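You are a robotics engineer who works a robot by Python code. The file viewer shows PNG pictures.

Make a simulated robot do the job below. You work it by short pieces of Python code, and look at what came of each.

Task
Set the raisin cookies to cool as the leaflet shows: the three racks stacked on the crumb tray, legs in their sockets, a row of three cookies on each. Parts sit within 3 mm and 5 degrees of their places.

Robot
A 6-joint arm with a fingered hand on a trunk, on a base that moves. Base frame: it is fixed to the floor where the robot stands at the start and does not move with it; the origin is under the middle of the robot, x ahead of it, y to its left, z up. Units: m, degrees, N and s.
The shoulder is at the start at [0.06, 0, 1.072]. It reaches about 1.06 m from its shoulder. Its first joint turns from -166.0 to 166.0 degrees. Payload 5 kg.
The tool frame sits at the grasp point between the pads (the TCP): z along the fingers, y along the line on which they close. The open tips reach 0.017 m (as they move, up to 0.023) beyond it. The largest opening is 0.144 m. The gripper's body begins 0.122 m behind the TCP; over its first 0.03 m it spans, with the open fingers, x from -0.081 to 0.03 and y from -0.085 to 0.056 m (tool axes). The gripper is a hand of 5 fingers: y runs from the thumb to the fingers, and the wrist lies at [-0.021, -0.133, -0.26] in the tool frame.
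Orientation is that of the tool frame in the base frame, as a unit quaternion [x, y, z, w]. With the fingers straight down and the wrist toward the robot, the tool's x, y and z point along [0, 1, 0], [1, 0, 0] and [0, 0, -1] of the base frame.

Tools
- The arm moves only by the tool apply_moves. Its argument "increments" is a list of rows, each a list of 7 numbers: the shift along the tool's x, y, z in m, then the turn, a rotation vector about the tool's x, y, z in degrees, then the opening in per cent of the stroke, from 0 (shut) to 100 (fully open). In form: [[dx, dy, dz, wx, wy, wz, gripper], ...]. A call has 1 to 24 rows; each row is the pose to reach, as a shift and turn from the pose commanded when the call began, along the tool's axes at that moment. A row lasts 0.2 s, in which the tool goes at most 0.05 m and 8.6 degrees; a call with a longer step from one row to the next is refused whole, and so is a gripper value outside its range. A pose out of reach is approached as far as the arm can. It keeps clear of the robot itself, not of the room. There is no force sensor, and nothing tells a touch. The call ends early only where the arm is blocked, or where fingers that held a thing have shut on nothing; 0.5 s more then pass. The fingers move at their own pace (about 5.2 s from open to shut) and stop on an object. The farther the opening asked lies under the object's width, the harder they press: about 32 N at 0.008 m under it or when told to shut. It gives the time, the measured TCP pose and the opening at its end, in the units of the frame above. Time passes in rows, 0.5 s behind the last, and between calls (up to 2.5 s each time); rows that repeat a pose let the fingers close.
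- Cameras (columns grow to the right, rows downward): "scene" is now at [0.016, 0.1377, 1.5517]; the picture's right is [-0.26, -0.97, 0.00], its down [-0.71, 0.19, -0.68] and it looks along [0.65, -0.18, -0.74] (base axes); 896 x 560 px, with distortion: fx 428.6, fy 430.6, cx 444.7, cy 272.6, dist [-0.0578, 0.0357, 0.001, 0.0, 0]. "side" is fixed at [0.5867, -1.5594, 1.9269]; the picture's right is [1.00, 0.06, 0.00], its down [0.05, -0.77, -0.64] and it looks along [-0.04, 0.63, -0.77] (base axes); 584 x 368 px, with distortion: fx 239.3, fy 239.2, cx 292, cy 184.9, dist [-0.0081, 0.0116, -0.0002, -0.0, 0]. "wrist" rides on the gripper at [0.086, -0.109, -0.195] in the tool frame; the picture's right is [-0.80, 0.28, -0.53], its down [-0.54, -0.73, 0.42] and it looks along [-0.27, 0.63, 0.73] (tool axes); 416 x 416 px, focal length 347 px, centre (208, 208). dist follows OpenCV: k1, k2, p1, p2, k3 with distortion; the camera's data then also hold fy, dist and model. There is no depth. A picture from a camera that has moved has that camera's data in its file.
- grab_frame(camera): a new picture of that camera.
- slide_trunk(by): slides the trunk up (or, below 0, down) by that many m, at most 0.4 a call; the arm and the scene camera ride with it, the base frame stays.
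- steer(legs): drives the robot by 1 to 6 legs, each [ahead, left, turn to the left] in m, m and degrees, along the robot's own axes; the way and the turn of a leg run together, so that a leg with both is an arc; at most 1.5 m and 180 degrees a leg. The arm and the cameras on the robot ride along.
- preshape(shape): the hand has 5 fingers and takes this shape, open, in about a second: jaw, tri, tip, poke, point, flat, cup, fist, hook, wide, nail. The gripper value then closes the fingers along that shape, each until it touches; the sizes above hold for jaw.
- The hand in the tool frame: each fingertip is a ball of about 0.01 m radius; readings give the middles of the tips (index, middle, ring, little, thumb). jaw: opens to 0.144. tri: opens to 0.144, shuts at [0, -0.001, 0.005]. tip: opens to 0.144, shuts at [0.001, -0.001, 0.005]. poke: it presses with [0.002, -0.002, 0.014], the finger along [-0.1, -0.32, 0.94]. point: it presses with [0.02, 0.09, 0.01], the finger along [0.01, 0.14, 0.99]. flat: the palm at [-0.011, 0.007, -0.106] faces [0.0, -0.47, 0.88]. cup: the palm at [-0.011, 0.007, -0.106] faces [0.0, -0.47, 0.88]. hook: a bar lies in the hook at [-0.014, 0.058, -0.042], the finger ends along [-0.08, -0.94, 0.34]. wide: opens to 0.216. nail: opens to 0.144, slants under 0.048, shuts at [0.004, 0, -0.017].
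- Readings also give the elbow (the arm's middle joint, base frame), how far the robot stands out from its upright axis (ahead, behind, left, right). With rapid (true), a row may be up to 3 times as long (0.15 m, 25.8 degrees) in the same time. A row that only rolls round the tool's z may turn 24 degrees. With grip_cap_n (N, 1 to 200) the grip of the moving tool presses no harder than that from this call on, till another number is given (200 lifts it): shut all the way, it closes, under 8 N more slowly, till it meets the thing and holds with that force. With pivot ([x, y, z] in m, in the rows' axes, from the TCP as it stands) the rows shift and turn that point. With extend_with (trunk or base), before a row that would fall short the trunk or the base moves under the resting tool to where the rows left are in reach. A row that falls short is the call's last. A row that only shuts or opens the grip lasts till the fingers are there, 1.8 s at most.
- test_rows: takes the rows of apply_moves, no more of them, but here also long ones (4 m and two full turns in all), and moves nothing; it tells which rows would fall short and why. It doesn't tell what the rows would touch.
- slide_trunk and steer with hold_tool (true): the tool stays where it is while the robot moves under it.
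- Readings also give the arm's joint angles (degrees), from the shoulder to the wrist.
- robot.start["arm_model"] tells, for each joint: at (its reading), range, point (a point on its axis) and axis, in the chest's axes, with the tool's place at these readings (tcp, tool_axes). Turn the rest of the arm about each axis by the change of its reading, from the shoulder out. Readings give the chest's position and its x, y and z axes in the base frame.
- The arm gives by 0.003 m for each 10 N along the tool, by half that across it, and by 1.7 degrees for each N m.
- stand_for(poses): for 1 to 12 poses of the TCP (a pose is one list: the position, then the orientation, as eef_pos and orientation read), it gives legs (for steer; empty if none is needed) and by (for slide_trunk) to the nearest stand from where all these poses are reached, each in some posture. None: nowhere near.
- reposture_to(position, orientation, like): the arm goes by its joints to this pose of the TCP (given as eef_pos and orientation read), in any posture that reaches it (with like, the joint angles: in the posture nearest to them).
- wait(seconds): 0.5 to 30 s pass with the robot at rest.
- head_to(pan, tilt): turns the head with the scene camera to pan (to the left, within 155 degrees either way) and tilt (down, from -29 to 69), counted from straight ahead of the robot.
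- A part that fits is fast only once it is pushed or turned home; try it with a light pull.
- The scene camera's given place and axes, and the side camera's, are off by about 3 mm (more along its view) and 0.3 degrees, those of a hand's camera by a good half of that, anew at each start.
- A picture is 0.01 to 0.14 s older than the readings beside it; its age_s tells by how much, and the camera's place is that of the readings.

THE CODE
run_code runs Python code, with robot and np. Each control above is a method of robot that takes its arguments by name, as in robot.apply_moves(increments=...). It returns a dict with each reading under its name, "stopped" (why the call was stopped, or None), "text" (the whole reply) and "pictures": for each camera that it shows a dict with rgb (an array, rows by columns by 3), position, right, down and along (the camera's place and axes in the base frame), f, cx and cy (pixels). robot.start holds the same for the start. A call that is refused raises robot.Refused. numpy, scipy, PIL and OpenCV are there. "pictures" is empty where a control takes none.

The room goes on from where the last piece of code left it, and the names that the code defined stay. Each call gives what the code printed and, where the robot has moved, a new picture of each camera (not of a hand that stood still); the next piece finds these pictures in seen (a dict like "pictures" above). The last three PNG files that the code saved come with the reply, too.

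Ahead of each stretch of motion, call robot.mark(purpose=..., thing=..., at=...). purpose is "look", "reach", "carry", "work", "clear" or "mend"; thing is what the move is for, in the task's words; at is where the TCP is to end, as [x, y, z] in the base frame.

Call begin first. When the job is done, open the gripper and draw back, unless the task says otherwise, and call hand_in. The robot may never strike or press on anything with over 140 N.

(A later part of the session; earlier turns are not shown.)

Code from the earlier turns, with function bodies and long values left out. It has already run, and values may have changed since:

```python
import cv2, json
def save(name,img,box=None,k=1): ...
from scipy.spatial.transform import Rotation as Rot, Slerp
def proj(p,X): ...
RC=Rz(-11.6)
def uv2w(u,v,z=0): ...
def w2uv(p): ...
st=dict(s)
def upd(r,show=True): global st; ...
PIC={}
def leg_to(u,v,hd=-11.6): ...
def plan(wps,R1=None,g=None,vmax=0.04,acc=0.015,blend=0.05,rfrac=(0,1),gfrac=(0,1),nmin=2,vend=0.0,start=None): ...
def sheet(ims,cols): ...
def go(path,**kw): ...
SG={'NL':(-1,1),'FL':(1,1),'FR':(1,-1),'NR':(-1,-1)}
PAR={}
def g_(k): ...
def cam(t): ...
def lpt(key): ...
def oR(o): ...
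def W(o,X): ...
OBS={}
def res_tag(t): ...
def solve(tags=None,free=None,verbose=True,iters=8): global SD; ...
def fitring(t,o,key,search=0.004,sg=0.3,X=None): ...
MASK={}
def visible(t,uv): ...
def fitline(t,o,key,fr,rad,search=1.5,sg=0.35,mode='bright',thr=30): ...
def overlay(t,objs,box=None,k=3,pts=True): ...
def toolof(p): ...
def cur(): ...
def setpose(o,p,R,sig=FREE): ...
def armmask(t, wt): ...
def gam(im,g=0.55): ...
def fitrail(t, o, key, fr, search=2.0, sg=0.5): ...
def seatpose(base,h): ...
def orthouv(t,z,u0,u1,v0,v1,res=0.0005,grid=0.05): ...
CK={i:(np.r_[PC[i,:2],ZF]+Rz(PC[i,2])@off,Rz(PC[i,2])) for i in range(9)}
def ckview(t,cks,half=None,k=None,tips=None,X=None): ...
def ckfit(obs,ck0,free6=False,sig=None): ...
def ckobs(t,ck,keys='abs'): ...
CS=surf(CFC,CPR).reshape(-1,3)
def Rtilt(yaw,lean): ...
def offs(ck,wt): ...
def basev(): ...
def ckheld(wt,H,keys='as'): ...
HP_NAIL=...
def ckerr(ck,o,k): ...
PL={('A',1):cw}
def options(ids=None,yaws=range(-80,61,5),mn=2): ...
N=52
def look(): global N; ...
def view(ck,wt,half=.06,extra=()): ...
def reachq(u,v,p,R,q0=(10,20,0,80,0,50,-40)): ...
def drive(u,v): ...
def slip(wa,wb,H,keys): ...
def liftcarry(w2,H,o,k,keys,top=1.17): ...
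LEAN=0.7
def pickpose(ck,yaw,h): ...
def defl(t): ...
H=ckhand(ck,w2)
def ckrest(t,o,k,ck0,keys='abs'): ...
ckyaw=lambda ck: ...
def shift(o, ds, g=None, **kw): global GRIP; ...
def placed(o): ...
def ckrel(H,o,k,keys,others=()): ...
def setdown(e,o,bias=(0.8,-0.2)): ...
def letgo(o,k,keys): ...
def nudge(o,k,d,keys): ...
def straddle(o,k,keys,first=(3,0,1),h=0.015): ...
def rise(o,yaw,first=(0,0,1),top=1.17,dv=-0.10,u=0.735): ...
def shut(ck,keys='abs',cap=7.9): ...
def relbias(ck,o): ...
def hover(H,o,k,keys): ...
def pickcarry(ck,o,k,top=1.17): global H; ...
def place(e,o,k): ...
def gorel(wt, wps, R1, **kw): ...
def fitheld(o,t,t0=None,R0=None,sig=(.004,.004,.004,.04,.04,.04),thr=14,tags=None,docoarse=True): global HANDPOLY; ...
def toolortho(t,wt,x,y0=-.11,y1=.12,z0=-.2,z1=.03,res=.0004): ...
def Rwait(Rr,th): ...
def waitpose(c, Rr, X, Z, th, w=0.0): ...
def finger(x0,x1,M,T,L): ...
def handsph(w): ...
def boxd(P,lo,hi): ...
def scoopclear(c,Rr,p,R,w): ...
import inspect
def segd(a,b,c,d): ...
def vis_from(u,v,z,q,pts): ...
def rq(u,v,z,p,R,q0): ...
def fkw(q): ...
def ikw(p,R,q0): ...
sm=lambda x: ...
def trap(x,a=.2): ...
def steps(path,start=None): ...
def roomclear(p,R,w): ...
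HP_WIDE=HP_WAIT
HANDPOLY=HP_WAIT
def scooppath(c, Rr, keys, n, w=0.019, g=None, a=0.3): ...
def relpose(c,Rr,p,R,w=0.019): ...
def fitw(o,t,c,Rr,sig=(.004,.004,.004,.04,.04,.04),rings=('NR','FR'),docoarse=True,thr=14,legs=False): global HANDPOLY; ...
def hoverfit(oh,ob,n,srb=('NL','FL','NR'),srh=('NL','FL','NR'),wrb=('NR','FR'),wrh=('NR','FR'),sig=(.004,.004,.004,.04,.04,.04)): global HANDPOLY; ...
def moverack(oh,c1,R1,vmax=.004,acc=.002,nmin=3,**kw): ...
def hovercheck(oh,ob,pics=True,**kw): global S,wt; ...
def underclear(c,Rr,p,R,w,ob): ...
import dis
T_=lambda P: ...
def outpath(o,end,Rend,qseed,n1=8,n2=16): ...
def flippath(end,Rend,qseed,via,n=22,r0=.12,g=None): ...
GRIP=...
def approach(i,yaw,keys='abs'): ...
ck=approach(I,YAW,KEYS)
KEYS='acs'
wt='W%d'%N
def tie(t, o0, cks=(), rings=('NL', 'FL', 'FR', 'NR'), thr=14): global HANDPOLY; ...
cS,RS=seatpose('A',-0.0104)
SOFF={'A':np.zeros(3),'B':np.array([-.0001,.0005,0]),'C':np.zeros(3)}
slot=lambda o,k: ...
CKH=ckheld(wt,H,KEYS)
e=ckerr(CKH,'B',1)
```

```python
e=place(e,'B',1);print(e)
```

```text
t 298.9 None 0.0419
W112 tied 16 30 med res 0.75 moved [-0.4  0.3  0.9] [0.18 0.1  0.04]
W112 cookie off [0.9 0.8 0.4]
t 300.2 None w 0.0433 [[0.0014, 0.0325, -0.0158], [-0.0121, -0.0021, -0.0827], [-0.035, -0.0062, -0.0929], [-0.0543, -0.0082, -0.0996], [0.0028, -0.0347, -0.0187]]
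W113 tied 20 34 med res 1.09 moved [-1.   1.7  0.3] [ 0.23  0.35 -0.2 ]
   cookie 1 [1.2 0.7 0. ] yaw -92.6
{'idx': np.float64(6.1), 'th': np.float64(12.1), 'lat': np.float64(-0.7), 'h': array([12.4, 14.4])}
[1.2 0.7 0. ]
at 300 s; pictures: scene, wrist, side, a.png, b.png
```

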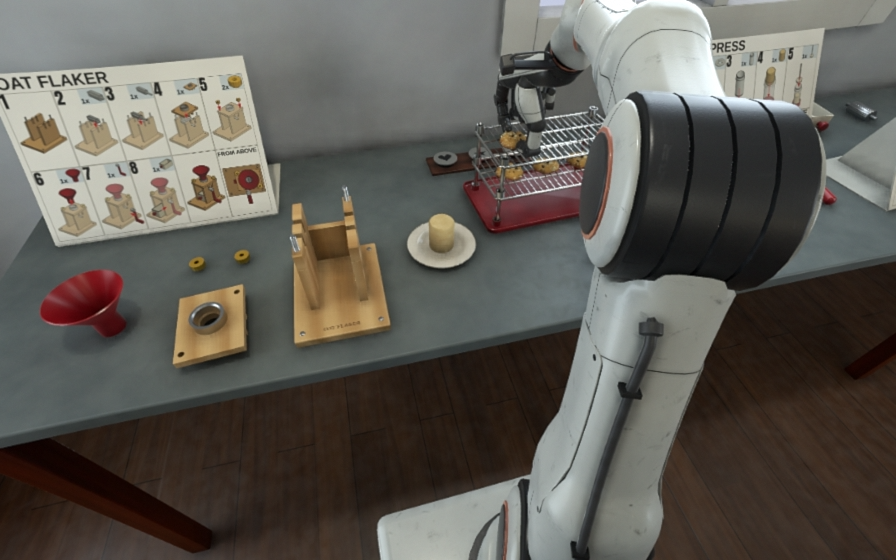

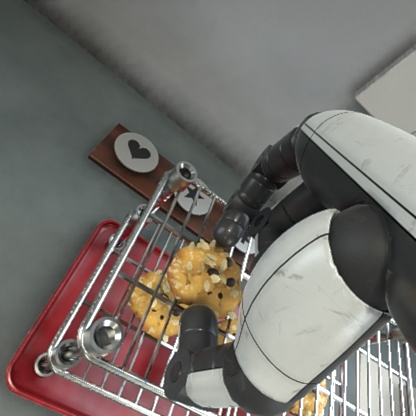

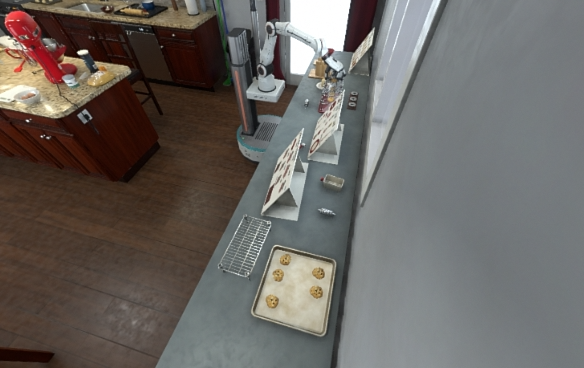

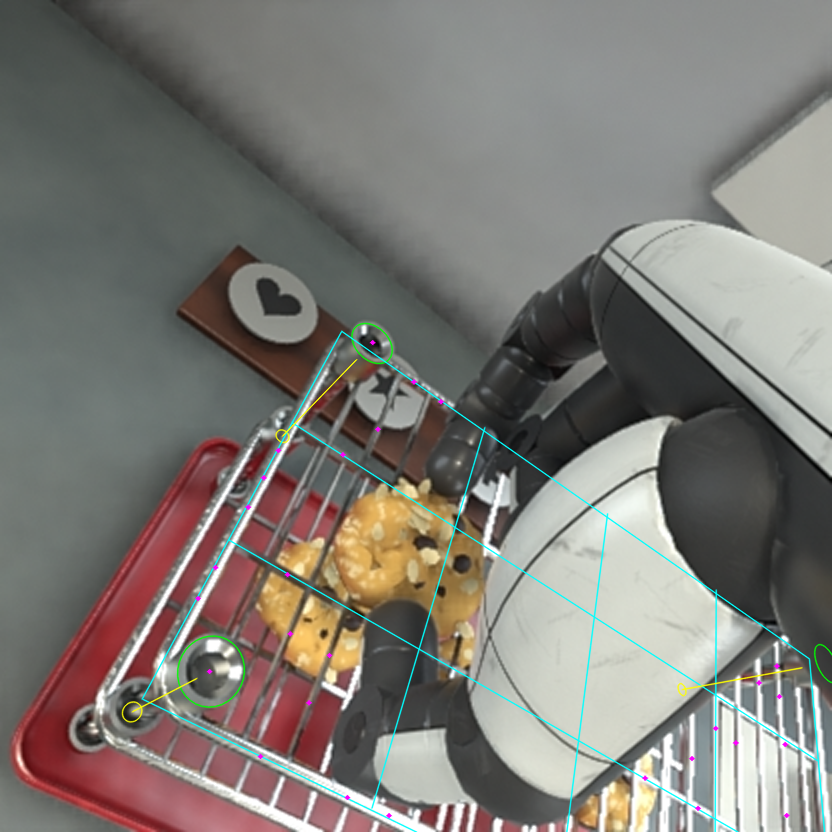

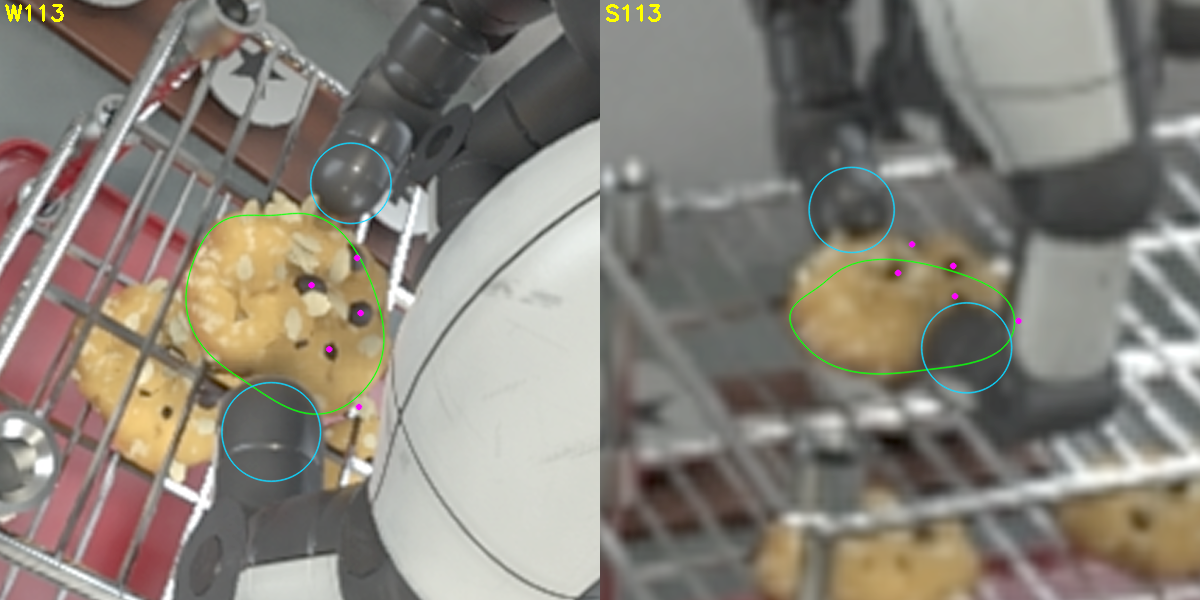

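```python
wt='W%d'%N
def rackortho(t,o,z,X0=-.08,X1=.08,Y0=-.145,Y1=.145,res=.0002,cks=(),g=.8):
    Yg,Xg=np.meshgrid(np.arange(Y1,Y0,-res),np.arange(X1,X0,-res));P=W(o,np.stack([Xg.ravel(),Yg.ravel(),np.full(Xg.size,z)],1));uv=proj(cam(t),P).astype(np.float32)
    im=gam(cv2.remap(PIC[t]['rgb'],uv[:,0].reshape(Xg.shape),uv[:,1].reshape(Xg.shape),cv2.INTER_CUBIC),g).copy();T=lambda x,y:(int(round((Y1-y)/res*16)),int(round((X1-x)/res*16)))
    for i in range(-9,10):
        for x in np.arange(-.06,.061,.01): cv2.circle(im,T(x,i*g_('s')),24,(0,255,255),-1,cv2.LINE_AA,4)
    for n in SG: cv2.circle(im,T(*lpt(('ring',n))[:2]),24,(0,255,0),-1,cv2.LINE_AA,4)
    return im
save('a.png',rackortho(wt,'B',0,Y0=0.02,res=.00015))
```

```text
at 300 s; pictures: a.png
```

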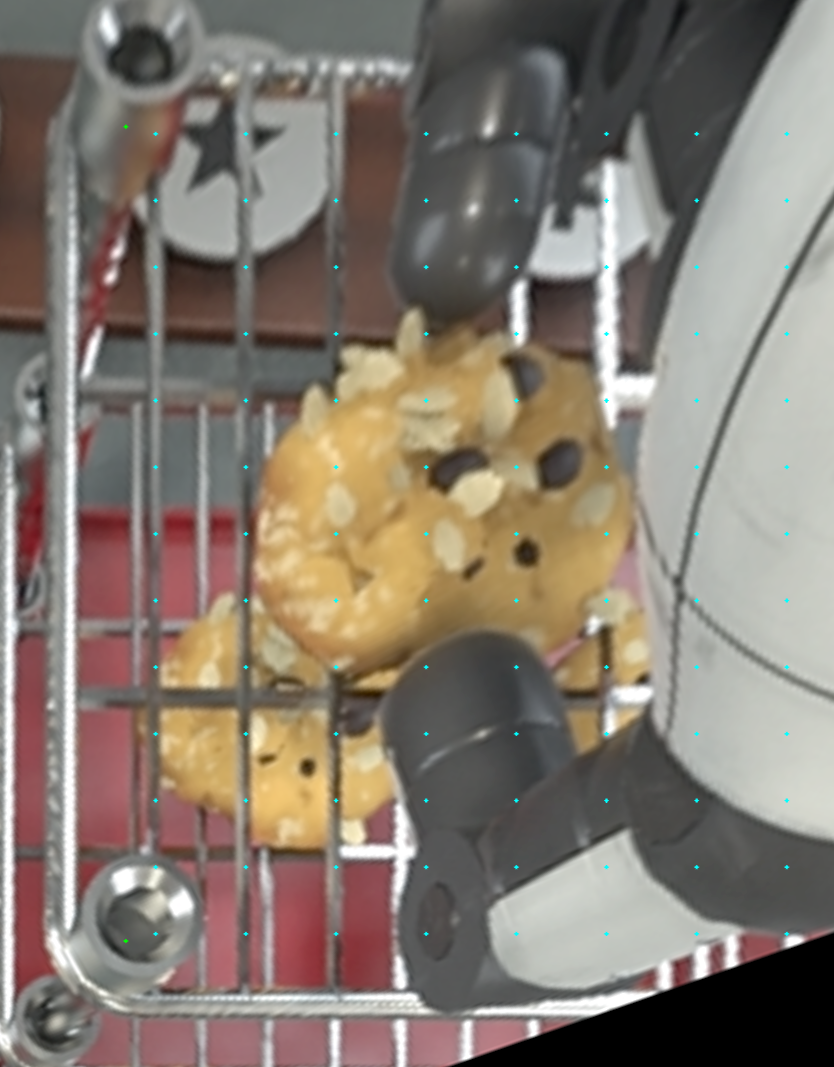

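```python
options(yaws=range(-110,71,5),mn=0)
for i,y in[(7,50),(7,45),(6,48),(2,33),(1,40)]:
    p,R=pickpose(CK[i],y,0.8697)
    for v in(-1.1,-1.2,-1.3): print(i,y,v,reachq(.07,v,p,R),reachq(.07,v,p+[0,0,.09],R))
```

```text
0 [ 0.752 -1.002] 
1 [ 0.739 -1.079] 40:(2,7|313)
2 [ 0.746 -1.186] 30:(0,48|81) 35:(2,43|86)
6 [ 0.909 -1.026] 35:(9,23|60) 40:(10,18|65) 45:(7,14|70) 50:(5,9|75) 55:(3,5|80) 60:(1,2|85)
7 [ 0.914 -1.105] -80:(22,0|311) -75:(18,3|316) 30:(1,28|61) 35:(4,24|66) 40:(8,20|71) 45:(12,15|76) 50:(16,11|81) 55:(21,8|86) 60:(25,4|91) 65:(30,2|96) 70:(34,0|101)
7 50 -1.1 (array([  10.,   72.,    0.,   12.,    4.,  102., -103.]), np.float64(0.0002)) (array([  10.,   65.,    0.,   12.,    3.,  103., -101.]), np.float64(0.0776))
7 50 -1.2 (array([  3.,  61.,   0.,  31.,  10.,  86., -96.]), np.float64(0.0)) (array([  3.,  65.,   0.,  12.,   3., 100., -93.]), np.float64(0.0424))
7 50 -1.3 (array([ -5.,  62.,   0.,  29.,  10.,  82., -87.]), np.float64(0.0)) (array([ -5.,  65.,   0.,  12.,   3.,  94., -84.]), np.float64(0.0488))
7 45 -1.1 (array([ 10.,  61.,   0.,  32.,  10.,  88., -98.]), np.float64(0.0)) (array([ 10.,  65.,   0.,  12.,   2., 102., -96.]), np.float64(0.0406))
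7 45 -1.2 (array([  2.,  56.,   0.,  39.,  12.,  79., -90.]), np.float64(0.0)) (array([  2.,  65.,   0.,  12.,   1.,  99., -88.]), np.float64(0.0071))
7 45 -1.3 (array([ -6.,  57.,   0.,  38.,  11.,  74., -81.]), np.float64(0.0)) (array([ -6.,  65.,   0.,  12.,   1.,  93., -78.]), np.float64(0.0156))
6 48 -1.1 (array([  4.,  57.,   0.,  38.,  12.,  83., -96.]), np.float64(0.0)) (array([  4.,  65.,   0.,  12.,   2., 102., -93.]), np.float64(0.0155))
6 48 -1.2 (array([ -4.,  57.,   0.,  38.,  12.,  77., -87.]), np.float64(0.0)) (array([ -4.,  65.,   0.,  12.,   1.,  97., -84.]), np.float64(0.014))
6 48 -1.3 (array([-11.,  63.,   0.,  27.,   8.,  77., -77.]), np.float64(0.0)) (array([-11.,  65.,   0.,  12.,   2.,  89., -74.]), np.float64(0.054))
2 33 -1.1 (array([  20.,   25.,    0.,   91.,   25.,   64., -105.]), np.float64(0.0)) (array([  20.,   21.,    0.,   84.,   18.,   74., -100.]), np.float64(0.0))
2 33 -1.2 (array([ 10.,  21.,   0.,  97.,  28.,  55., -95.]), np.float64(0.0)) (array([ 10.,  17.,   0.,  90.,  19.,  65., -89.]), np.float64(0.0))
2 33 -1.3 (array([ -0.,  19.,   0.,  99.,  29.,  47., -83.]), np.float64(0.0)) (array([ -0.,  15.,   0.,  92.,  19.,  58., -77.]), np.float64(0.0))
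1 40 -1.1 (array([  10.,   22.,    0.,   95.,   27.,   61., -103.]), np.float64(0.0)) (array([ 10.,  18.,   0.,  88.,  19.,  71., -97.]), np.float64(0.0))
1 40 -1.2 (array([ -0.,  21.,   0.,  97.,  29.,  52., -92.]), np.float64(0.0)) (array([ -0.,  16.,   0.,  90.,  19.,  63., -85.]), np.float64(0.0))
1 40 -1.3 (array([-11.,  22.,   0.,  95.,  27.,  46., -79.]), np.float64(0.0)) (array([-11.,  18.,   0.,  88.,  17.,  57., -72.]), np.float64(0.0))
at 300 s; pictures: none, as the robot has not moved
```

```python
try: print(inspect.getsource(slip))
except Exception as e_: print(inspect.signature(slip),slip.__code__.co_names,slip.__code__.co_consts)
for i,y in[(7,50),(6,50)]:
    p,R=pickpose(CK[i],y,0.8697)
    for z in(.951,1.05,1.13):
        for v in(-1.13,-1.22): print(i,y,z,v,[(lambda q,e:(q.round(0).tolist(),round(float(e),3)))(*rq(.07,v,z,p+[0,0,h],R,(10,20,0,80,0,50,-40))) for h in(0,.045)])
dis.dis(liftcarry)
```

```text
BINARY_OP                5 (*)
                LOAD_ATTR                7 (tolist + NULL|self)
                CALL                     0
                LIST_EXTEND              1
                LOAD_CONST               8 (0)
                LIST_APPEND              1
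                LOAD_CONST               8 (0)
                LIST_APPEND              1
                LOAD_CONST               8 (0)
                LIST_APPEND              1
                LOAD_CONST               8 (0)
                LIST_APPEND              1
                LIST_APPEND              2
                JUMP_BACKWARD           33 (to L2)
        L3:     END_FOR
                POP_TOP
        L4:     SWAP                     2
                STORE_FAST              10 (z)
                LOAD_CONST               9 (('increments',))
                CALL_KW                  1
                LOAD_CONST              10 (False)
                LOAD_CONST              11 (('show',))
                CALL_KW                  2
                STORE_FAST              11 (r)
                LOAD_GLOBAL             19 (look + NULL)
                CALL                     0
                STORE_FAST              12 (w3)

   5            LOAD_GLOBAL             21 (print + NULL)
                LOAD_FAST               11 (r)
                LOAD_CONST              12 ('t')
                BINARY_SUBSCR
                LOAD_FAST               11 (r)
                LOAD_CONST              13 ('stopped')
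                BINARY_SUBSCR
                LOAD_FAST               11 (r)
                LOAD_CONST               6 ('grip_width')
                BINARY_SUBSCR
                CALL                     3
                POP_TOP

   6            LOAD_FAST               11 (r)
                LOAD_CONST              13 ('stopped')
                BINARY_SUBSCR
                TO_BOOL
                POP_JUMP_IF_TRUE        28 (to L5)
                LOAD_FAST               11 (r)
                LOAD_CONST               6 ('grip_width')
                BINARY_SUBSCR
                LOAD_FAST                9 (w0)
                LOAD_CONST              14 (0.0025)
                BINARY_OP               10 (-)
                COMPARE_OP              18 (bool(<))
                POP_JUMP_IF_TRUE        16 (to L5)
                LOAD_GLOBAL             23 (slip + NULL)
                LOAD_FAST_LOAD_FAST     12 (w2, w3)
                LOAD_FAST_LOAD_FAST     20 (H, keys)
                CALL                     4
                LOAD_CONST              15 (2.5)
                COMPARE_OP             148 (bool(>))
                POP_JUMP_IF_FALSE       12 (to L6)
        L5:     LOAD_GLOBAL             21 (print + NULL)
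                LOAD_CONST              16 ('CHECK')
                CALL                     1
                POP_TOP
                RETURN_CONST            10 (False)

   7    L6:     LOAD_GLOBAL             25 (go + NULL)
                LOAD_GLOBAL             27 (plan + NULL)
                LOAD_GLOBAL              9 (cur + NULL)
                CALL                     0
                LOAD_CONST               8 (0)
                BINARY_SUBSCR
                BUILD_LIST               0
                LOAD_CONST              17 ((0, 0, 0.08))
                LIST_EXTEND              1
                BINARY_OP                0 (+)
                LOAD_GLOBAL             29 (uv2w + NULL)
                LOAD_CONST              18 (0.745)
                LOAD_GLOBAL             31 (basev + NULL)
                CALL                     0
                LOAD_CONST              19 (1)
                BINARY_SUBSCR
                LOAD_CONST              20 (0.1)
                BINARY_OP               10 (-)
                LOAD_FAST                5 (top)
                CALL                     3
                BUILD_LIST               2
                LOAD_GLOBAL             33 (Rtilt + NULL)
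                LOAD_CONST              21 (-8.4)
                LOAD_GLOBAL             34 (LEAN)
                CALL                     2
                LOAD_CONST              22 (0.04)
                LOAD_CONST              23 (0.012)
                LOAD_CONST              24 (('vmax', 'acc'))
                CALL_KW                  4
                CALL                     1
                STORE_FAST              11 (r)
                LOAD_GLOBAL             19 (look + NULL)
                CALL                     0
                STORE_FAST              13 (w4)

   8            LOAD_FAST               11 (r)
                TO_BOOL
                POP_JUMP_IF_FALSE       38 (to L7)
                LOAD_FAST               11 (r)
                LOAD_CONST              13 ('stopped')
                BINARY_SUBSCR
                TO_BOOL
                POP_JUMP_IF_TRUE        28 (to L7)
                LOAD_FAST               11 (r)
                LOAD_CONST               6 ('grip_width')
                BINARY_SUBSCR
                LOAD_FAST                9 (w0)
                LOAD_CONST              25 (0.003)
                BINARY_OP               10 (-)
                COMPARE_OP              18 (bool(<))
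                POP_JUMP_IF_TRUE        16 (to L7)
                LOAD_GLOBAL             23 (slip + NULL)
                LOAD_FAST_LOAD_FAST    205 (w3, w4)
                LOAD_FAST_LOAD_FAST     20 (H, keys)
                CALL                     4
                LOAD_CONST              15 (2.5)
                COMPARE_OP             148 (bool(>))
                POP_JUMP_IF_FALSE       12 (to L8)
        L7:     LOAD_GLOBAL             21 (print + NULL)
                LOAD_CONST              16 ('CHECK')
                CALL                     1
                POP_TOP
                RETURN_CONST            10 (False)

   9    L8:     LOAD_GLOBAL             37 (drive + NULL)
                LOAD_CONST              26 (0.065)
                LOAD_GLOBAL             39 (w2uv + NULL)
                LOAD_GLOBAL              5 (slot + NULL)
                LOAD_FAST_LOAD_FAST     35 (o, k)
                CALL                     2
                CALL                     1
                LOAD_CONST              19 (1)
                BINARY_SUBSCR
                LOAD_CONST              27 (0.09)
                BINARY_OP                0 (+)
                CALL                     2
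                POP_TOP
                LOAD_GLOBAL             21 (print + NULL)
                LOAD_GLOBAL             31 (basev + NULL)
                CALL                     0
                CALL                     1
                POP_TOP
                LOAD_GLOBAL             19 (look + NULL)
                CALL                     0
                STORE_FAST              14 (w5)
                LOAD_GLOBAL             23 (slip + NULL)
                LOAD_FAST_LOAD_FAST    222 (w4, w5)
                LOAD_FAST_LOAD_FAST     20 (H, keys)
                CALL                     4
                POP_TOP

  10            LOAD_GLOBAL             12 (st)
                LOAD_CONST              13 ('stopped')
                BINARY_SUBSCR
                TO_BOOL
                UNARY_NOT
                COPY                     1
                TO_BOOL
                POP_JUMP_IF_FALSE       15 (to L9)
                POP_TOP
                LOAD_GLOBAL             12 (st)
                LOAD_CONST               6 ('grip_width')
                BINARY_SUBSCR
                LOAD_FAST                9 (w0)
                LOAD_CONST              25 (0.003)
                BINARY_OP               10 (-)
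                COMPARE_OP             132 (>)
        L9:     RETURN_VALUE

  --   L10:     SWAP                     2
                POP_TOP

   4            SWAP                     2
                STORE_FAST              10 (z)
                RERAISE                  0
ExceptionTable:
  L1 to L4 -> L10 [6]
at 300 s; pictures: none, as the robot has not moved
```

```python
for i,y in[(7,50),(6,50)]:
    p,R=pickpose(CK[i],y,0.8697)
    for z in(.951,1.05,1.13):
        for v in(-1.13,-1.22): print(i,y,z,v,[(lambda q,e:(q.round(0).tolist(),round(float(e),3)))(*rq(.07,v,z,p+[0,0,h],R,(10,20,0,80,0,50,-40))) for h in(0,.045)])
print(st['text'])
# wall line near the sheet
save('a.png',gam(orthouv('S104',0.861,0.85,1.15,-1.3,-0.7,res=0.0006),.7));save('b.png',gam(orthouv('W104',0.861,0.85,1.15,-1.8,-1.1,res=0.0006),.7))
```

```text
7 50 0.951 -1.13 [([8.0, 65.0, 0.0, 24.0, 8.0, 94.0, -101.0], 0.0), ([8.0, 68.0, 0.0, 12.0, 3.0, 102.0, -100.0], 0.02)]
7 50 0.951 -1.22 [([1.0, 61.0, 0.0, 32.0, 10.0, 85.0, -94.0], 0.0), ([1.0, 66.0, 0.0, 17.0, 4.0, 96.0, -92.0], 0.0)]
7 50 1.05 -1.13 [([8.0, 65.0, 0.0, 37.0, 15.0, 80.0, -104.0], 0.0), ([8.0, 64.0, 0.0, 34.0, 12.0, 85.0, -103.0], 0.0)]
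7 50 1.05 -1.22 [([1.0, 63.0, 0.0, 42.0, 18.0, 73.0, -97.0], 0.0), ([1.0, 61.0, 0.0, 39.0, 15.0, 78.0, -96.0], 0.0)]
7 50 1.13 -1.13 [([8.0, 70.0, 0.0, 39.0, 20.0, 73.0, -107.0], 0.0), ([8.0, 67.0, 0.0, 39.0, 18.0, 77.0, -105.0], 0.0)]
7 50 1.13 -1.22 [([1.0, 68.0, 0.0, 43.0, 22.0, 66.0, -100.0], 0.0), ([1.0, 65.0, 0.0, 43.0, 20.0, 70.0, -99.0], 0.0)]
6 50 0.951 -1.13 [([2.0, 59.0, 0.0, 36.0, 11.0, 84.0, -95.0], 0.0), ([2.0, 61.0, 0.0, 26.0, 7.0, 92.0, -94.0], 0.0)]
6 50 0.951 -1.22 [([-5.0, 60.0, 0.0, 34.0, 11.0, 80.0, -87.0], 0.0), ([-5.0, 62.0, 0.0, 22.0, 6.0, 89.0, -86.0], 0.0)]
6 50 1.05 -1.13 [([2.0, 61.0, 0.0, 45.0, 18.0, 72.0, -99.0], 0.0), ([2.0, 59.0, 0.0, 42.0, 15.0, 77.0, -97.0], 0.0)]
6 50 1.05 -1.22 [([-5.0, 62.0, 0.0, 43.0, 18.0, 68.0, -91.0], 0.0), ([-5.0, 60.0, 0.0, 40.0, 15.0, 73.0, -89.0], 0.0)]
6 50 1.13 -1.13 [([2.0, 67.0, 0.0, 46.0, 23.0, 66.0, -102.0], 0.0), ([2.0, 63.0, 0.0, 46.0, 21.0, 69.0, -100.0], 0.0)]
6 50 1.13 -1.22 [([-5.0, 67.0, 0.0, 45.0, 23.0, 61.0, -94.0], 0.0), ([-5.0, 64.0, 0.0, 44.0, 21.0, 65.0, -92.0], 0.0)]
t: 300.2
eef_pos: [0.8103, 0.2522, 1.0026]
orientation: [0.755, 0.655, 0.005, 0.008]
grip_width: 0.0433
shape: nail
fingertips: [[0.0014, 0.0325, -0.0158], [-0.0121, -0.0021, -0.0827], [-0.035, -0.0062, -0.0929], [-0.0543, -0.0082, -0.0996], [0.0028, -0.0347, -0.0187]]
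joint angles: [23.2, 13.0, 0.0, 86.2, 6.6, 55.6, -50.7]
elbow: [0.3303, 0.484, 1.2859]
joints allow a turn about the tool's z of: [130.0, -80.0]
trunk travel left (down, up): [-0.361, 0.229]
robot x, y, heading: [0.1734, 0.5607, -10.9]
stands out: [0.772, 0.319, 0.319, 0.319]
chest position: [0.1742, 0.5604, 0.9515]
chest axes: [[0.9816, -0.1909, -0.0007], [0.1909, 0.9816, 0.0], [0.0007, -0.0002, 1.0]]
head pan, tilt: [-14.9, 47.4]
at 300 s; pictures: a.png, b.png
```

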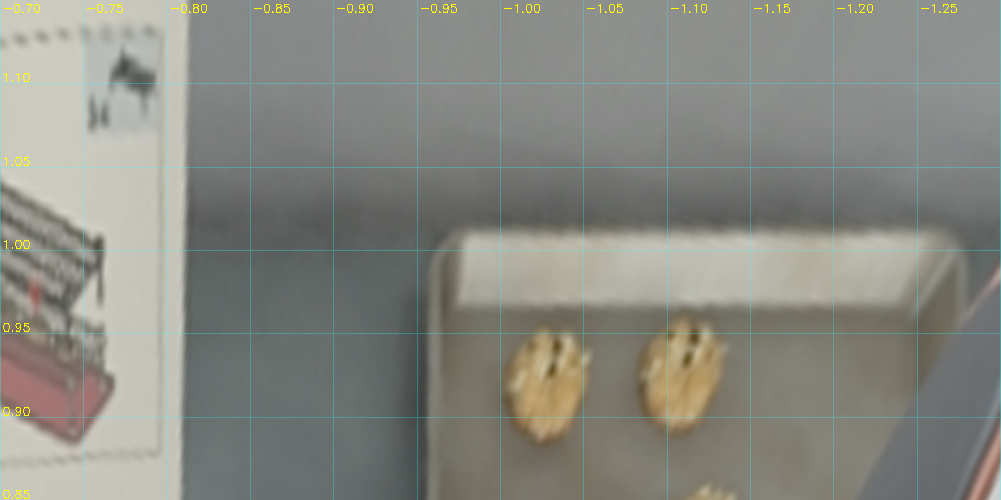

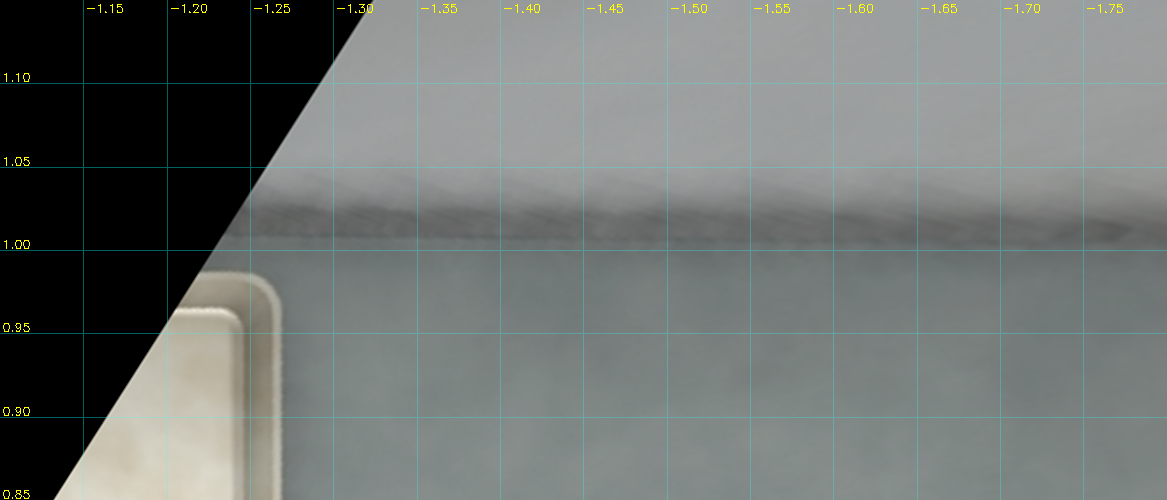

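```python
def drive(u,v):
    l=leg_to(u,v);n=int(np.ceil(np.hypot(l[0],l[1])/1.499));return upd(robot.steer(legs=[[x/n for x in l]]*n))
I,YAW,KEYS=7,50,'acs'
wt=rise('B',YAW,first=(2.2,0,1),top=1.075,u=0.70)
r=upd(robot.slide_trunk(by=0.10));wt=look();S='S%d'%N
save('a.png',sheet([gam(ckview(t,[PL[('B',1)]],half=.1),.8) for t in('W%d'%(N-1),'S%d'%(N-1),wt,S)],2))
```

```text
t 303.7 rows 16 pos [0.7841, 0.3336, 1.0722] err mm [ 1.6  0.8 -0.9] rot err [ 0.    0.12 -0.15] w 0.0449 q [23.8, 23.7, 0.0, 61.6, 1.8, 110.3, -118.5] chest [0.174, 0.5611, 0.9519]
{'stopped': None, 't': 305.5, 'eef_pos': [0.7837, 0.3347, 1.1723], 'orientation': [0.344, 0.939, 0.006, -0.001], 'grip_width': 0.0449, 'joint angles': [23.7, 23.7, 0.0, 61.6, 1.7, 110.4, -118.4], 'robot x, y, heading': [0.1734, 0.5607, -10.9], 'chest position': [0.1739, 0.5599, 1.052]}
at 306 s; pictures: scene, wrist, side, a.png
```

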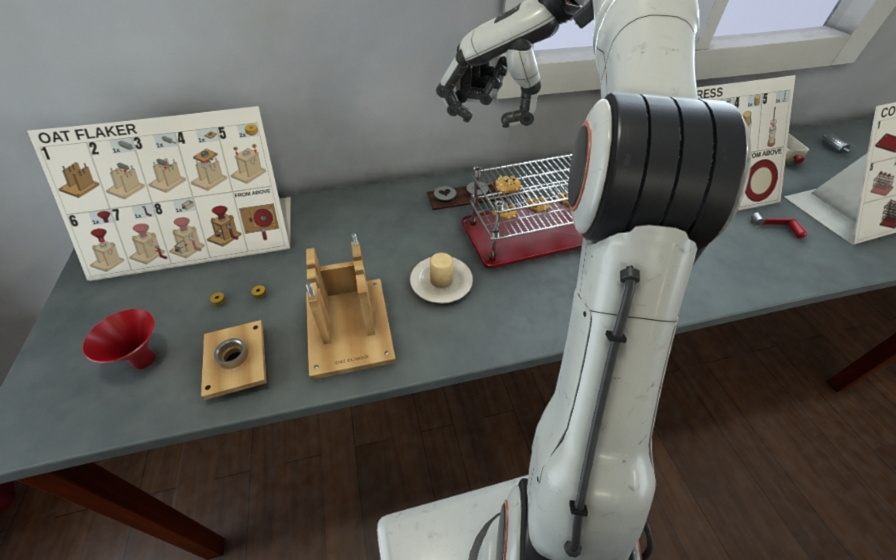

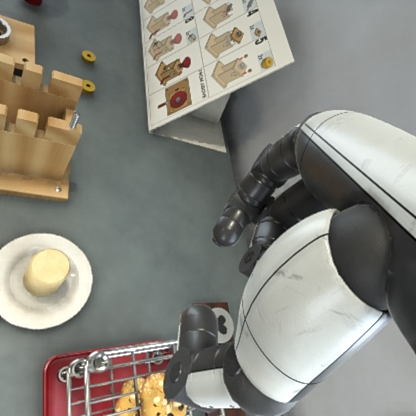

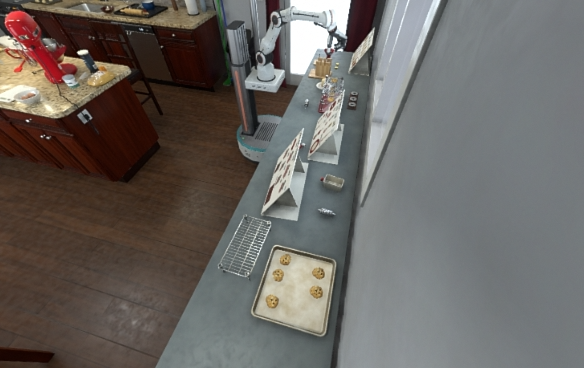

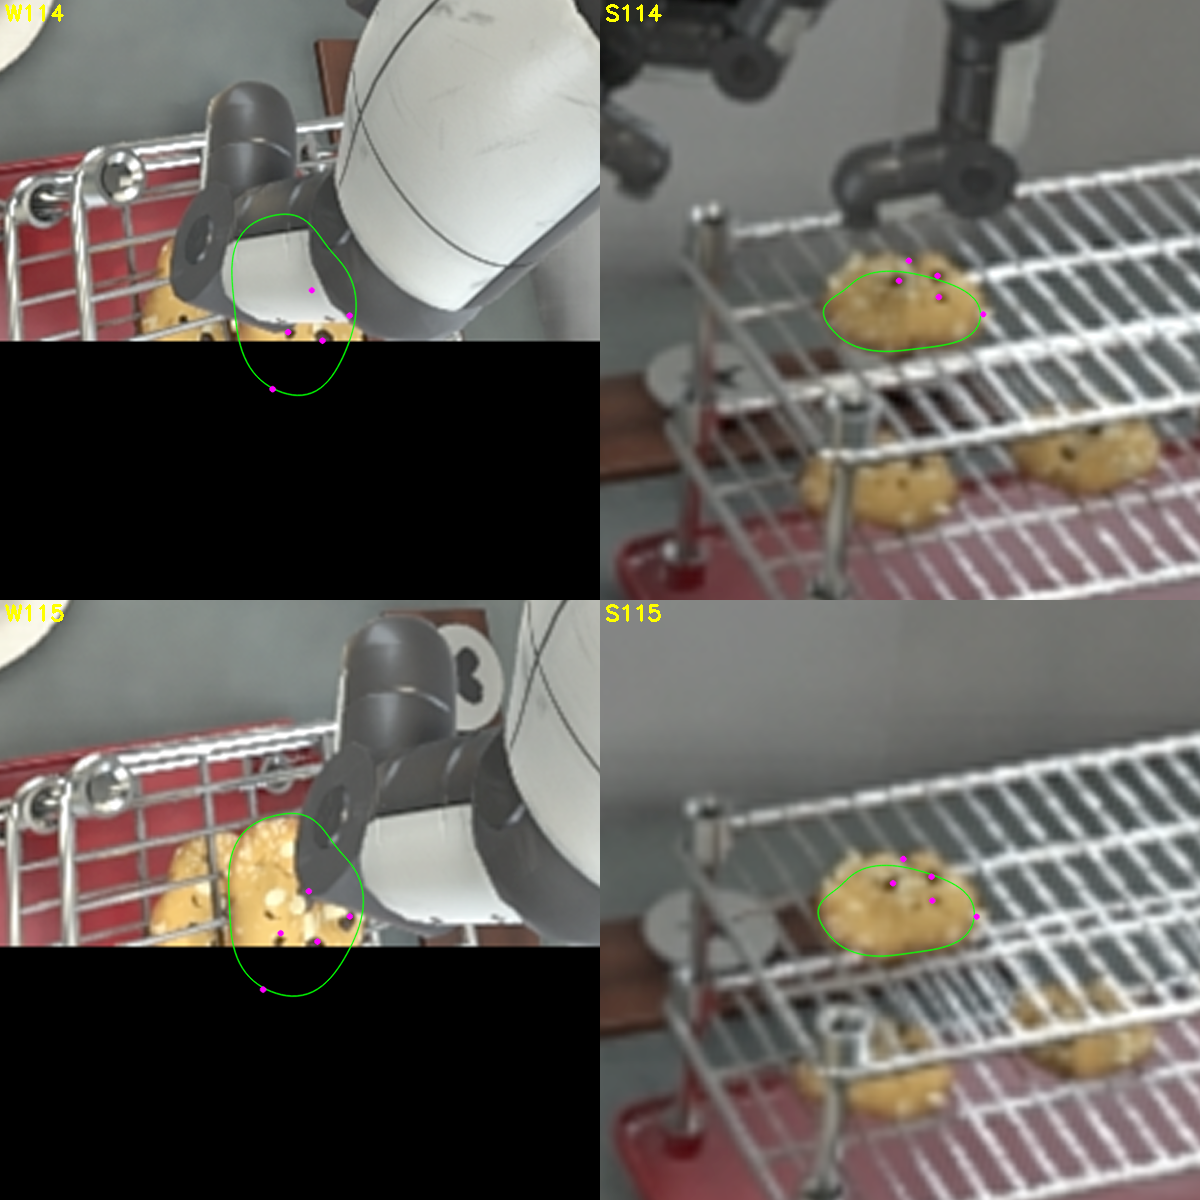

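```python
def approach(i,yaw,keys='abs',up=.07):
    tg,R=pickpose(CK[i],yaw,0.889)
    r=go(plan([tg+[0,0,up],tg],R,g=33,vmax=0.045,acc=0.012,rfrac=(0,0.85),nmin=20 if GRIP>50 else 2,gfrac=(0,.55)))
    if r is None: return
    wt=look();ck=CK[i]
    for _ in range(2): ck=ckfit(ckobs(wt,ck,keys),ck)
    print(wt,((ck[0]-CK[i][0])*1000).round(1),offs(ck,wt));save('a.png',sheet(view(ck,wt),2));return ck
robot.mark(purpose='reach',thing='raisin cookie',at=pickpose(CK[I],YAW,.8697)[0].tolist())
r=drive(0.068,-1.17);print(basev())
if not r['stopped']: ck=approach(I,YAW,KEYS,up=.055)
```

```text
{'stopped': None, 't': 314.5, 'eef_pos': [0.4066, -1.4093, 1.1726], 'orientation': [0.359, 0.933, 0.006, -0.002], 'grip_width': 0.0449, 'joint angles': [23.8, 23.9, 0.0, 61.2, 1.6, 110.8, -118.4], 'robot x, y, heading': [-0.1979, -1.164, -13.0], 'chest position': [-0.1951, -1.1644, 1.0518]}
[ 0.043  -1.1798]
NOT RUN: would fall short: row 11, 12, 13, 14, 15 (row 11: the arm is stretched; short by 0.007 m and 0.0 degrees; the last pose is in reach with the trunk moved by 0.05 m; with extend_with the robot looks for a place from which the rows are in reach)
fingertips at the last pose, as now bent (base frame): [[0.695, -1.24, 0.888], [0.68, -1.279, 0.939], [0.694, -1.298, 0.951], [0.706, -1.309, 0.96], [0.65, -1.293, 0.889]]
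at 315 s; pictures: scene, wrist, side
```

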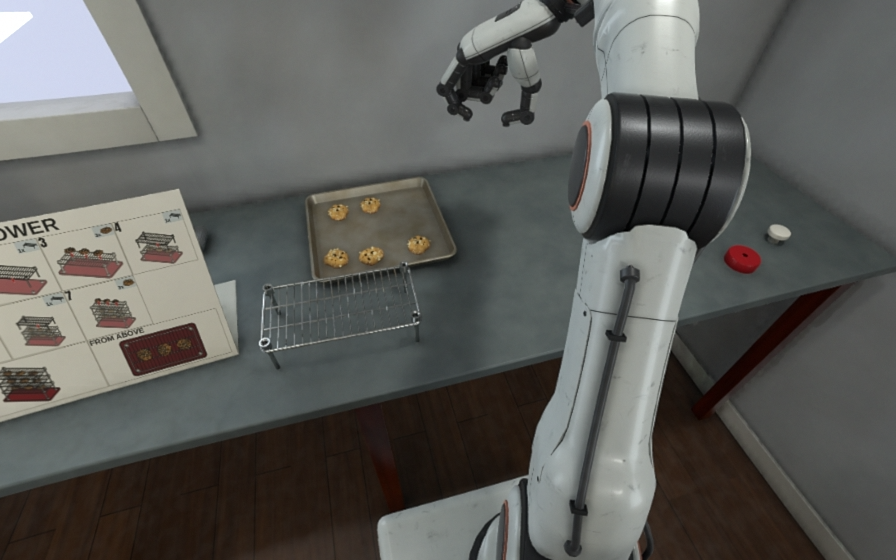

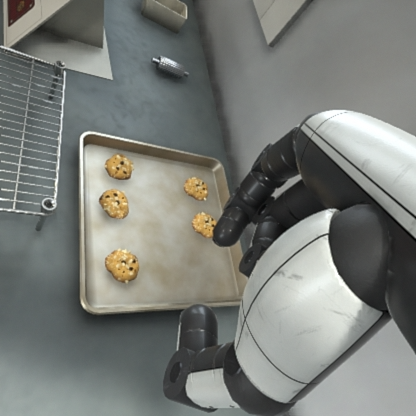

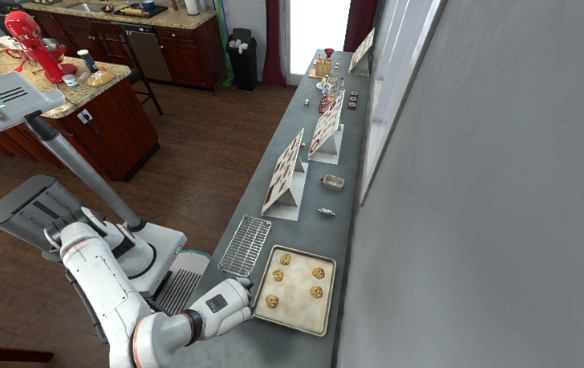

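```python
wt=look();NC=N
r=drive(0.078,-1.19);print(basev())
if not r['stopped']: ck=approach(I,YAW,KEYS,up=.055)
```

```text
{'stopped': None, 't': 315.8, 'eef_pos': [0.4438, -1.4136, 1.1732], 'orientation': [0.349, 0.937, 0.007, -0.002], 'grip_width': 0.0449, 'joint angles': [23.8, 23.9, 0.0, 61.2, 1.5, 110.8, -118.4], 'robot x, y, heading': [-0.1633, -1.1836, -11.5], 'chest position': [-0.1618, -1.1816, 1.0513]}
[ 0.0791 -1.19  ]
t 319.1 rows 15 pos [0.6729, -1.2646, 0.8698] err mm [-3.2  2.4 -1. ] rot err [ 0.06  0.03 -0.05] w 0.0449 q [3.5, 58.7, 0.0, 46.6, 18.1, 73.8, -100.2] chest [-0.1619, -1.1818, 1.0512]
W117 [0.1 2.3 0. ] {'idx': np.float64(5.9), 'th': np.float64(13.8), 'lat': np.float64(-3.0), 'h': array([25.3, 26.6])}
at 319 s; pictures: scene, wrist, side, a.png
```

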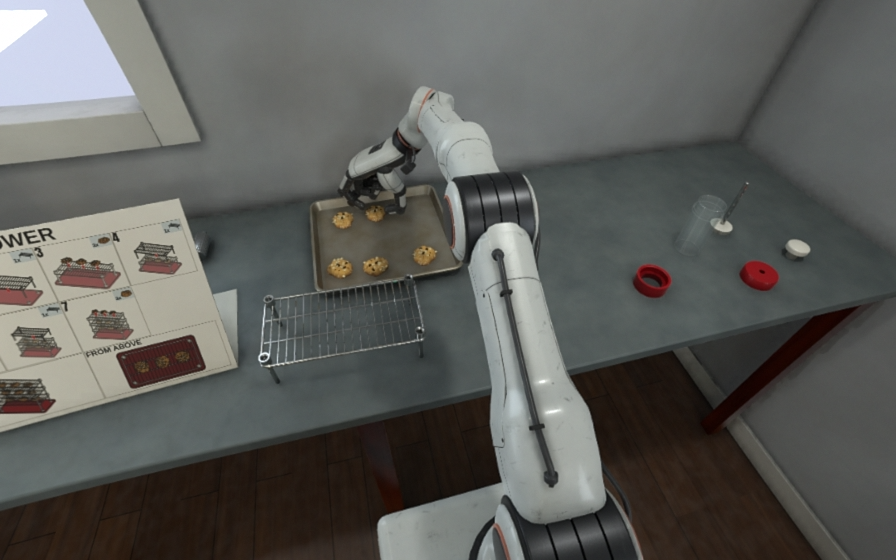

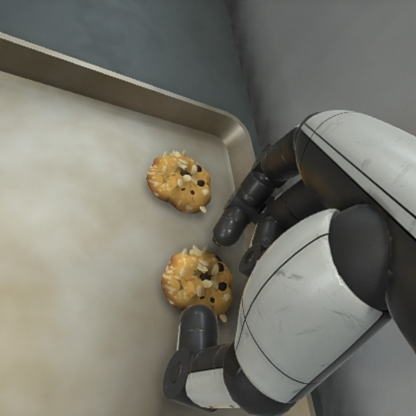

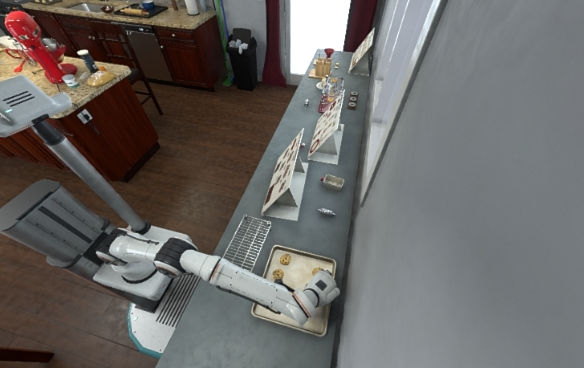

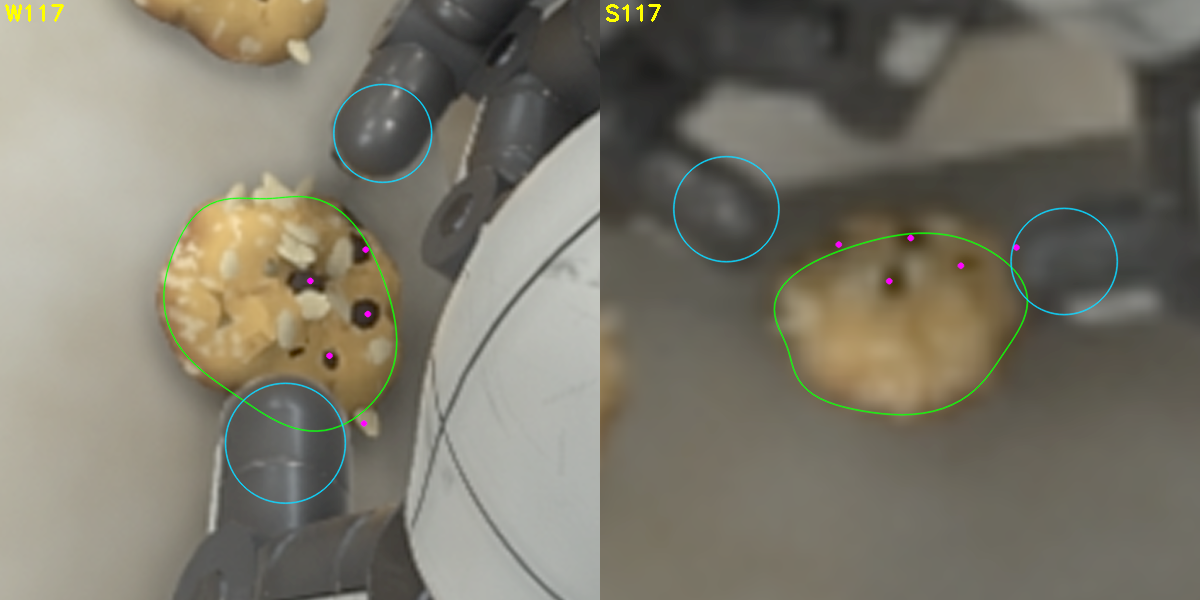

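```python
def liftcarry(w2,H,o,k,keys,top=1.17):
    robot.mark(purpose='carry',thing='raisin cookie',at=(slot(o,k)-[0,0,.005]).tolist())
    p,R=cur();up=R.T@[0,0,1.];w0=st['grip_width']
    r=upd(robot.apply_moves(increments=[[*(up*z).tolist(),0,0,0,0] for z in(.005,.012,.02,.028)]),show=False);w3=look()
    print(r['t'],r['stopped'],r['grip_width'])
    if r['stopped'] or r['grip_width']<w0-.0025 or slip(w2,w3,H,keys.replace('c','') if len(keys)>2 else keys)>2.5: print('CHECK');return False
    return carryon(w3,H,o,k,keys,top,w0)
def carryon(w3,H,o,k,keys,top,w0):
    ks=keys.replace('c','') if len(keys)>2 else keys
    r=go(plan([cur()[0]+RC@[-.02 if w2uv(cur()[0])[0]>.85 else 0,0,.065],uv2w(.745,basev()[1]+DV,top)],Rtilt(-8.4,LEAN),vmax=.04,acc=.012));w4=look()
    if not r or r['stopped'] or r['grip_width']<w0-.003 or slip(w3,w4,H,ks)>2.5: print('CHECK');return False
    drive(.065,w2uv(slot(o,k))[1]-DV-.01);print(basev());w5=look();slip(w4,w5,H,ks)
    return not st['stopped'] and st['grip_width']>w0-.003
DV=0.05
e=pickcarry(ck,'B',0,top=1.17)
```

```text
t 320.8 rows 6 pos [0.6784, -1.2663, 0.8575] err mm [ 3.7 -1.3  4.6] rot err [ 0.23 -0.28 -0.03] w 0.0455 q [3.6, 60.9, 0.0, 44.7, 18.7, 73.5, -100.5] chest [-0.1619, -1.1809, 1.0508]
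W118 {'idx': np.float64(8.1), 'th': np.float64(10.2), 'lat': np.float64(1.7), 'h': array([12.2, 12.7])} sag [ 0.7 -0.4  4.7] [ 1.7 -0.6  0. ]
t 321.9 None w 0.0433 [[0.0024, 0.0321, -0.0165], [-0.0118, -0.0048, -0.0752], [-0.035, -0.009, -0.0859], [-0.0524, -0.0107, -0.0944], [0.0024, -0.0311, -0.018]]
W119 {'idx': np.float64(5.1), 'th': np.float64(9.0), 'lat': np.float64(2.2), 'h': array([11.2, 11.6])} [0.9 1.3 0. ] 0.0631
323.1 None 0.0412
slip px [[-2.1, -0.4], [-1.1, -0.9]]
t 326.2 rows 13 pos [0.4991, -1.2669, 1.1692] err mm [-1.1 -0.8  0.8] rot err [-0.2  -0.18  0.18] w 0.0412 q [-2.4, 3.1, 0.0, 88.8, -15.0, 58.7, -17.0] chest [-0.1623, -1.1817, 1.0516]
slip px [[-0.6, 0.2], [0.0, 0.3]]
{'stopped': None, 't': 333.5, 'eef_pos': [0.7921, 0.1706, 1.169], 'orientation': [0.76, 0.65, 0.004, 0.006], 'grip_width': 0.0413, 'joint angles': [-2.4, 3.2, 0.0, 88.6, -15.1, 58.8, -17.0], 'robot x, y, heading': [0.132, 0.2674, -12.5], 'chest position': [0.1313, 0.2645, 1.0519]}
[0.0754 0.2855]
slip px [[-0.7, 1.0], [-0.3, 1.2]]
t 335.6 rows 9 pos [0.7971, 0.1688, 1.0121] err mm [-1.9 -1.  -0.8] rot err [-0.21  0.23  0.07] w 0.0413 q [-2.3, 7.5, 0.0, 105.7, -6.8, 33.9, -11.8] chest [0.1314, 0.2645, 1.0519]
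W123 tied 27 45 med res 0.56 moved [-0.   0.4  1.2] [ 0.04 -0.13  0.03]
W123 cookie off [-0.6 -1.  10.4]
at 336 s; pictures: scene, wrist, side, a.png
```

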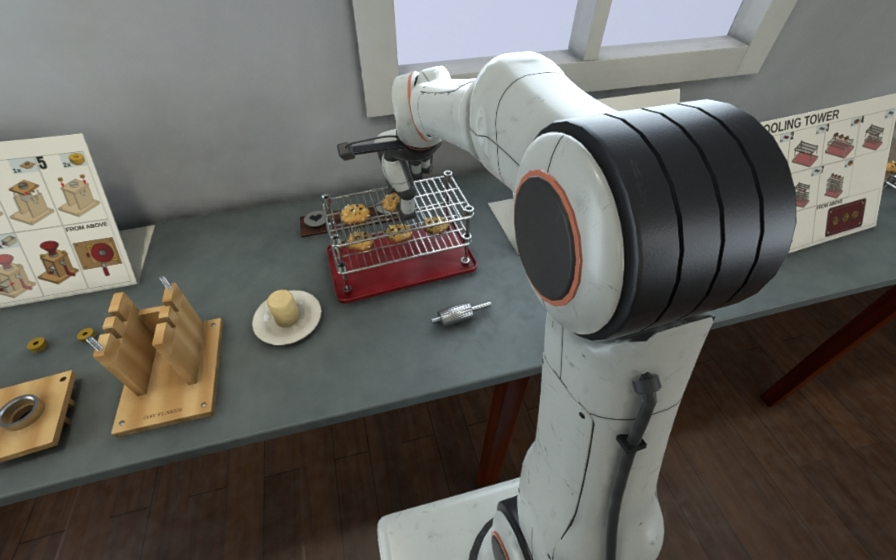

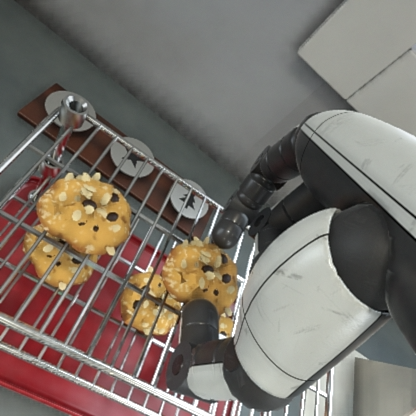

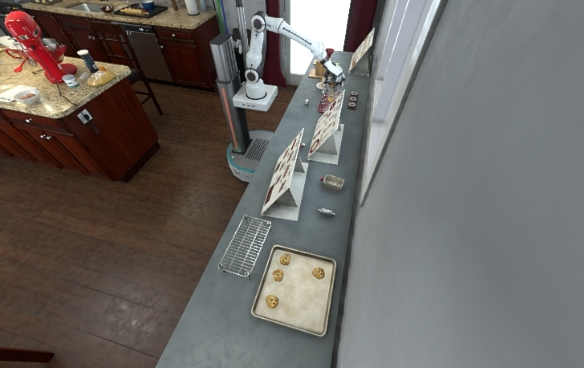

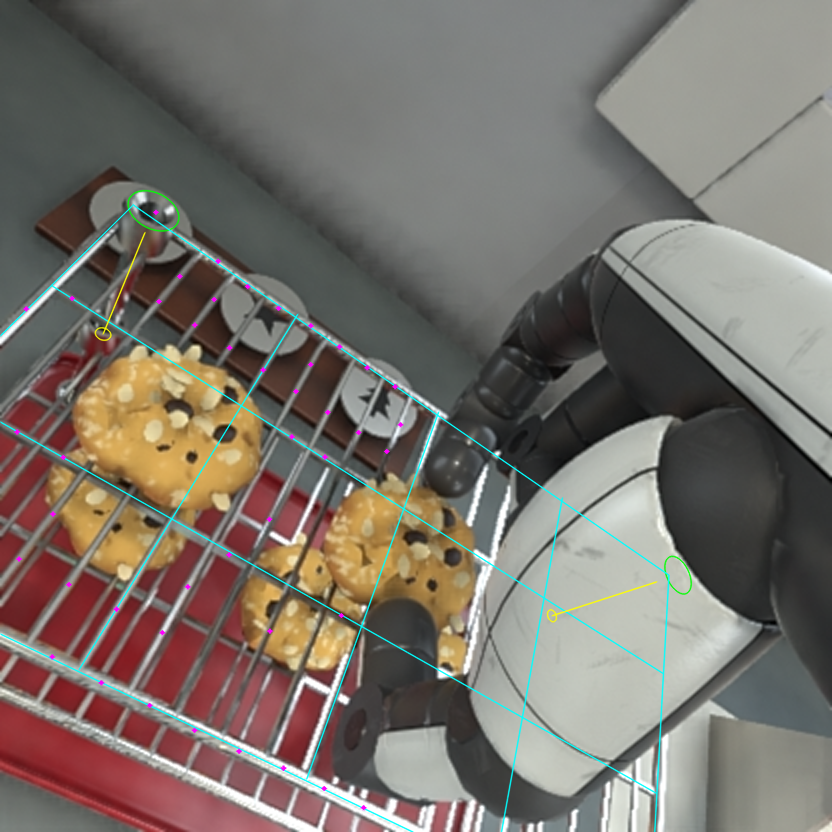

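```python
wt='W%d'%N
for ks in('acs','abs'): ckrest(wt,'B',1,PL[('B',1)],ks)
print(np.degrees(Rot.from_matrix(CKH[1]).as_euler('xyz')).round(1),ckerr(ckheld(wt,H,'as'),'B',0))
def relbias(ck,o):
    la=(-8.4-ckyaw(ck))%360
    return 0. if la%180<95 else float(np.sign((oR(o).T@ck[1])[0,1]))*1.2
e=place(e,'B',0);print(e)
```

```text
cookie 1 [0.4 1.4 0. ] yaw -90.7
   cookie 1 [-0.   0.8  0. ] yaw -90.4
[  0.1  -1.3 -91.6] [-0.4 -1.1 10.3]
t 336.8 None 0.0413
W124 tied 30 49 med res 0.69 moved [-1.4 -0.3  0.9] [ 0.06 -0.01  0.06]
W124 cookie off [-0.4  0.2  1.1]
t 338.4 None w 0.0451 [[0.0016, 0.0341, -0.0147], [-0.0117, -0.0028, -0.0827], [-0.0354, -0.0057, -0.0913], [-0.052, -0.0078, -0.0995], [0.0017, -0.0335, -0.0177]]
W125 tied 30 49 med res 0.6 moved [-1.  -0.   0.4] [ 0.03 -0.01  0.04]
   cookie 0 [-0.1 -0.   0. ] yaw -90.5
{'idx': np.float64(7.5), 'th': np.float64(11.1), 'lat': np.float64(3.4), 'h': array([12.1, 14.2])}
[-0.1 -0.   0. ]
at 338 s; pictures: scene, wrist, side, a.png, b.png
```

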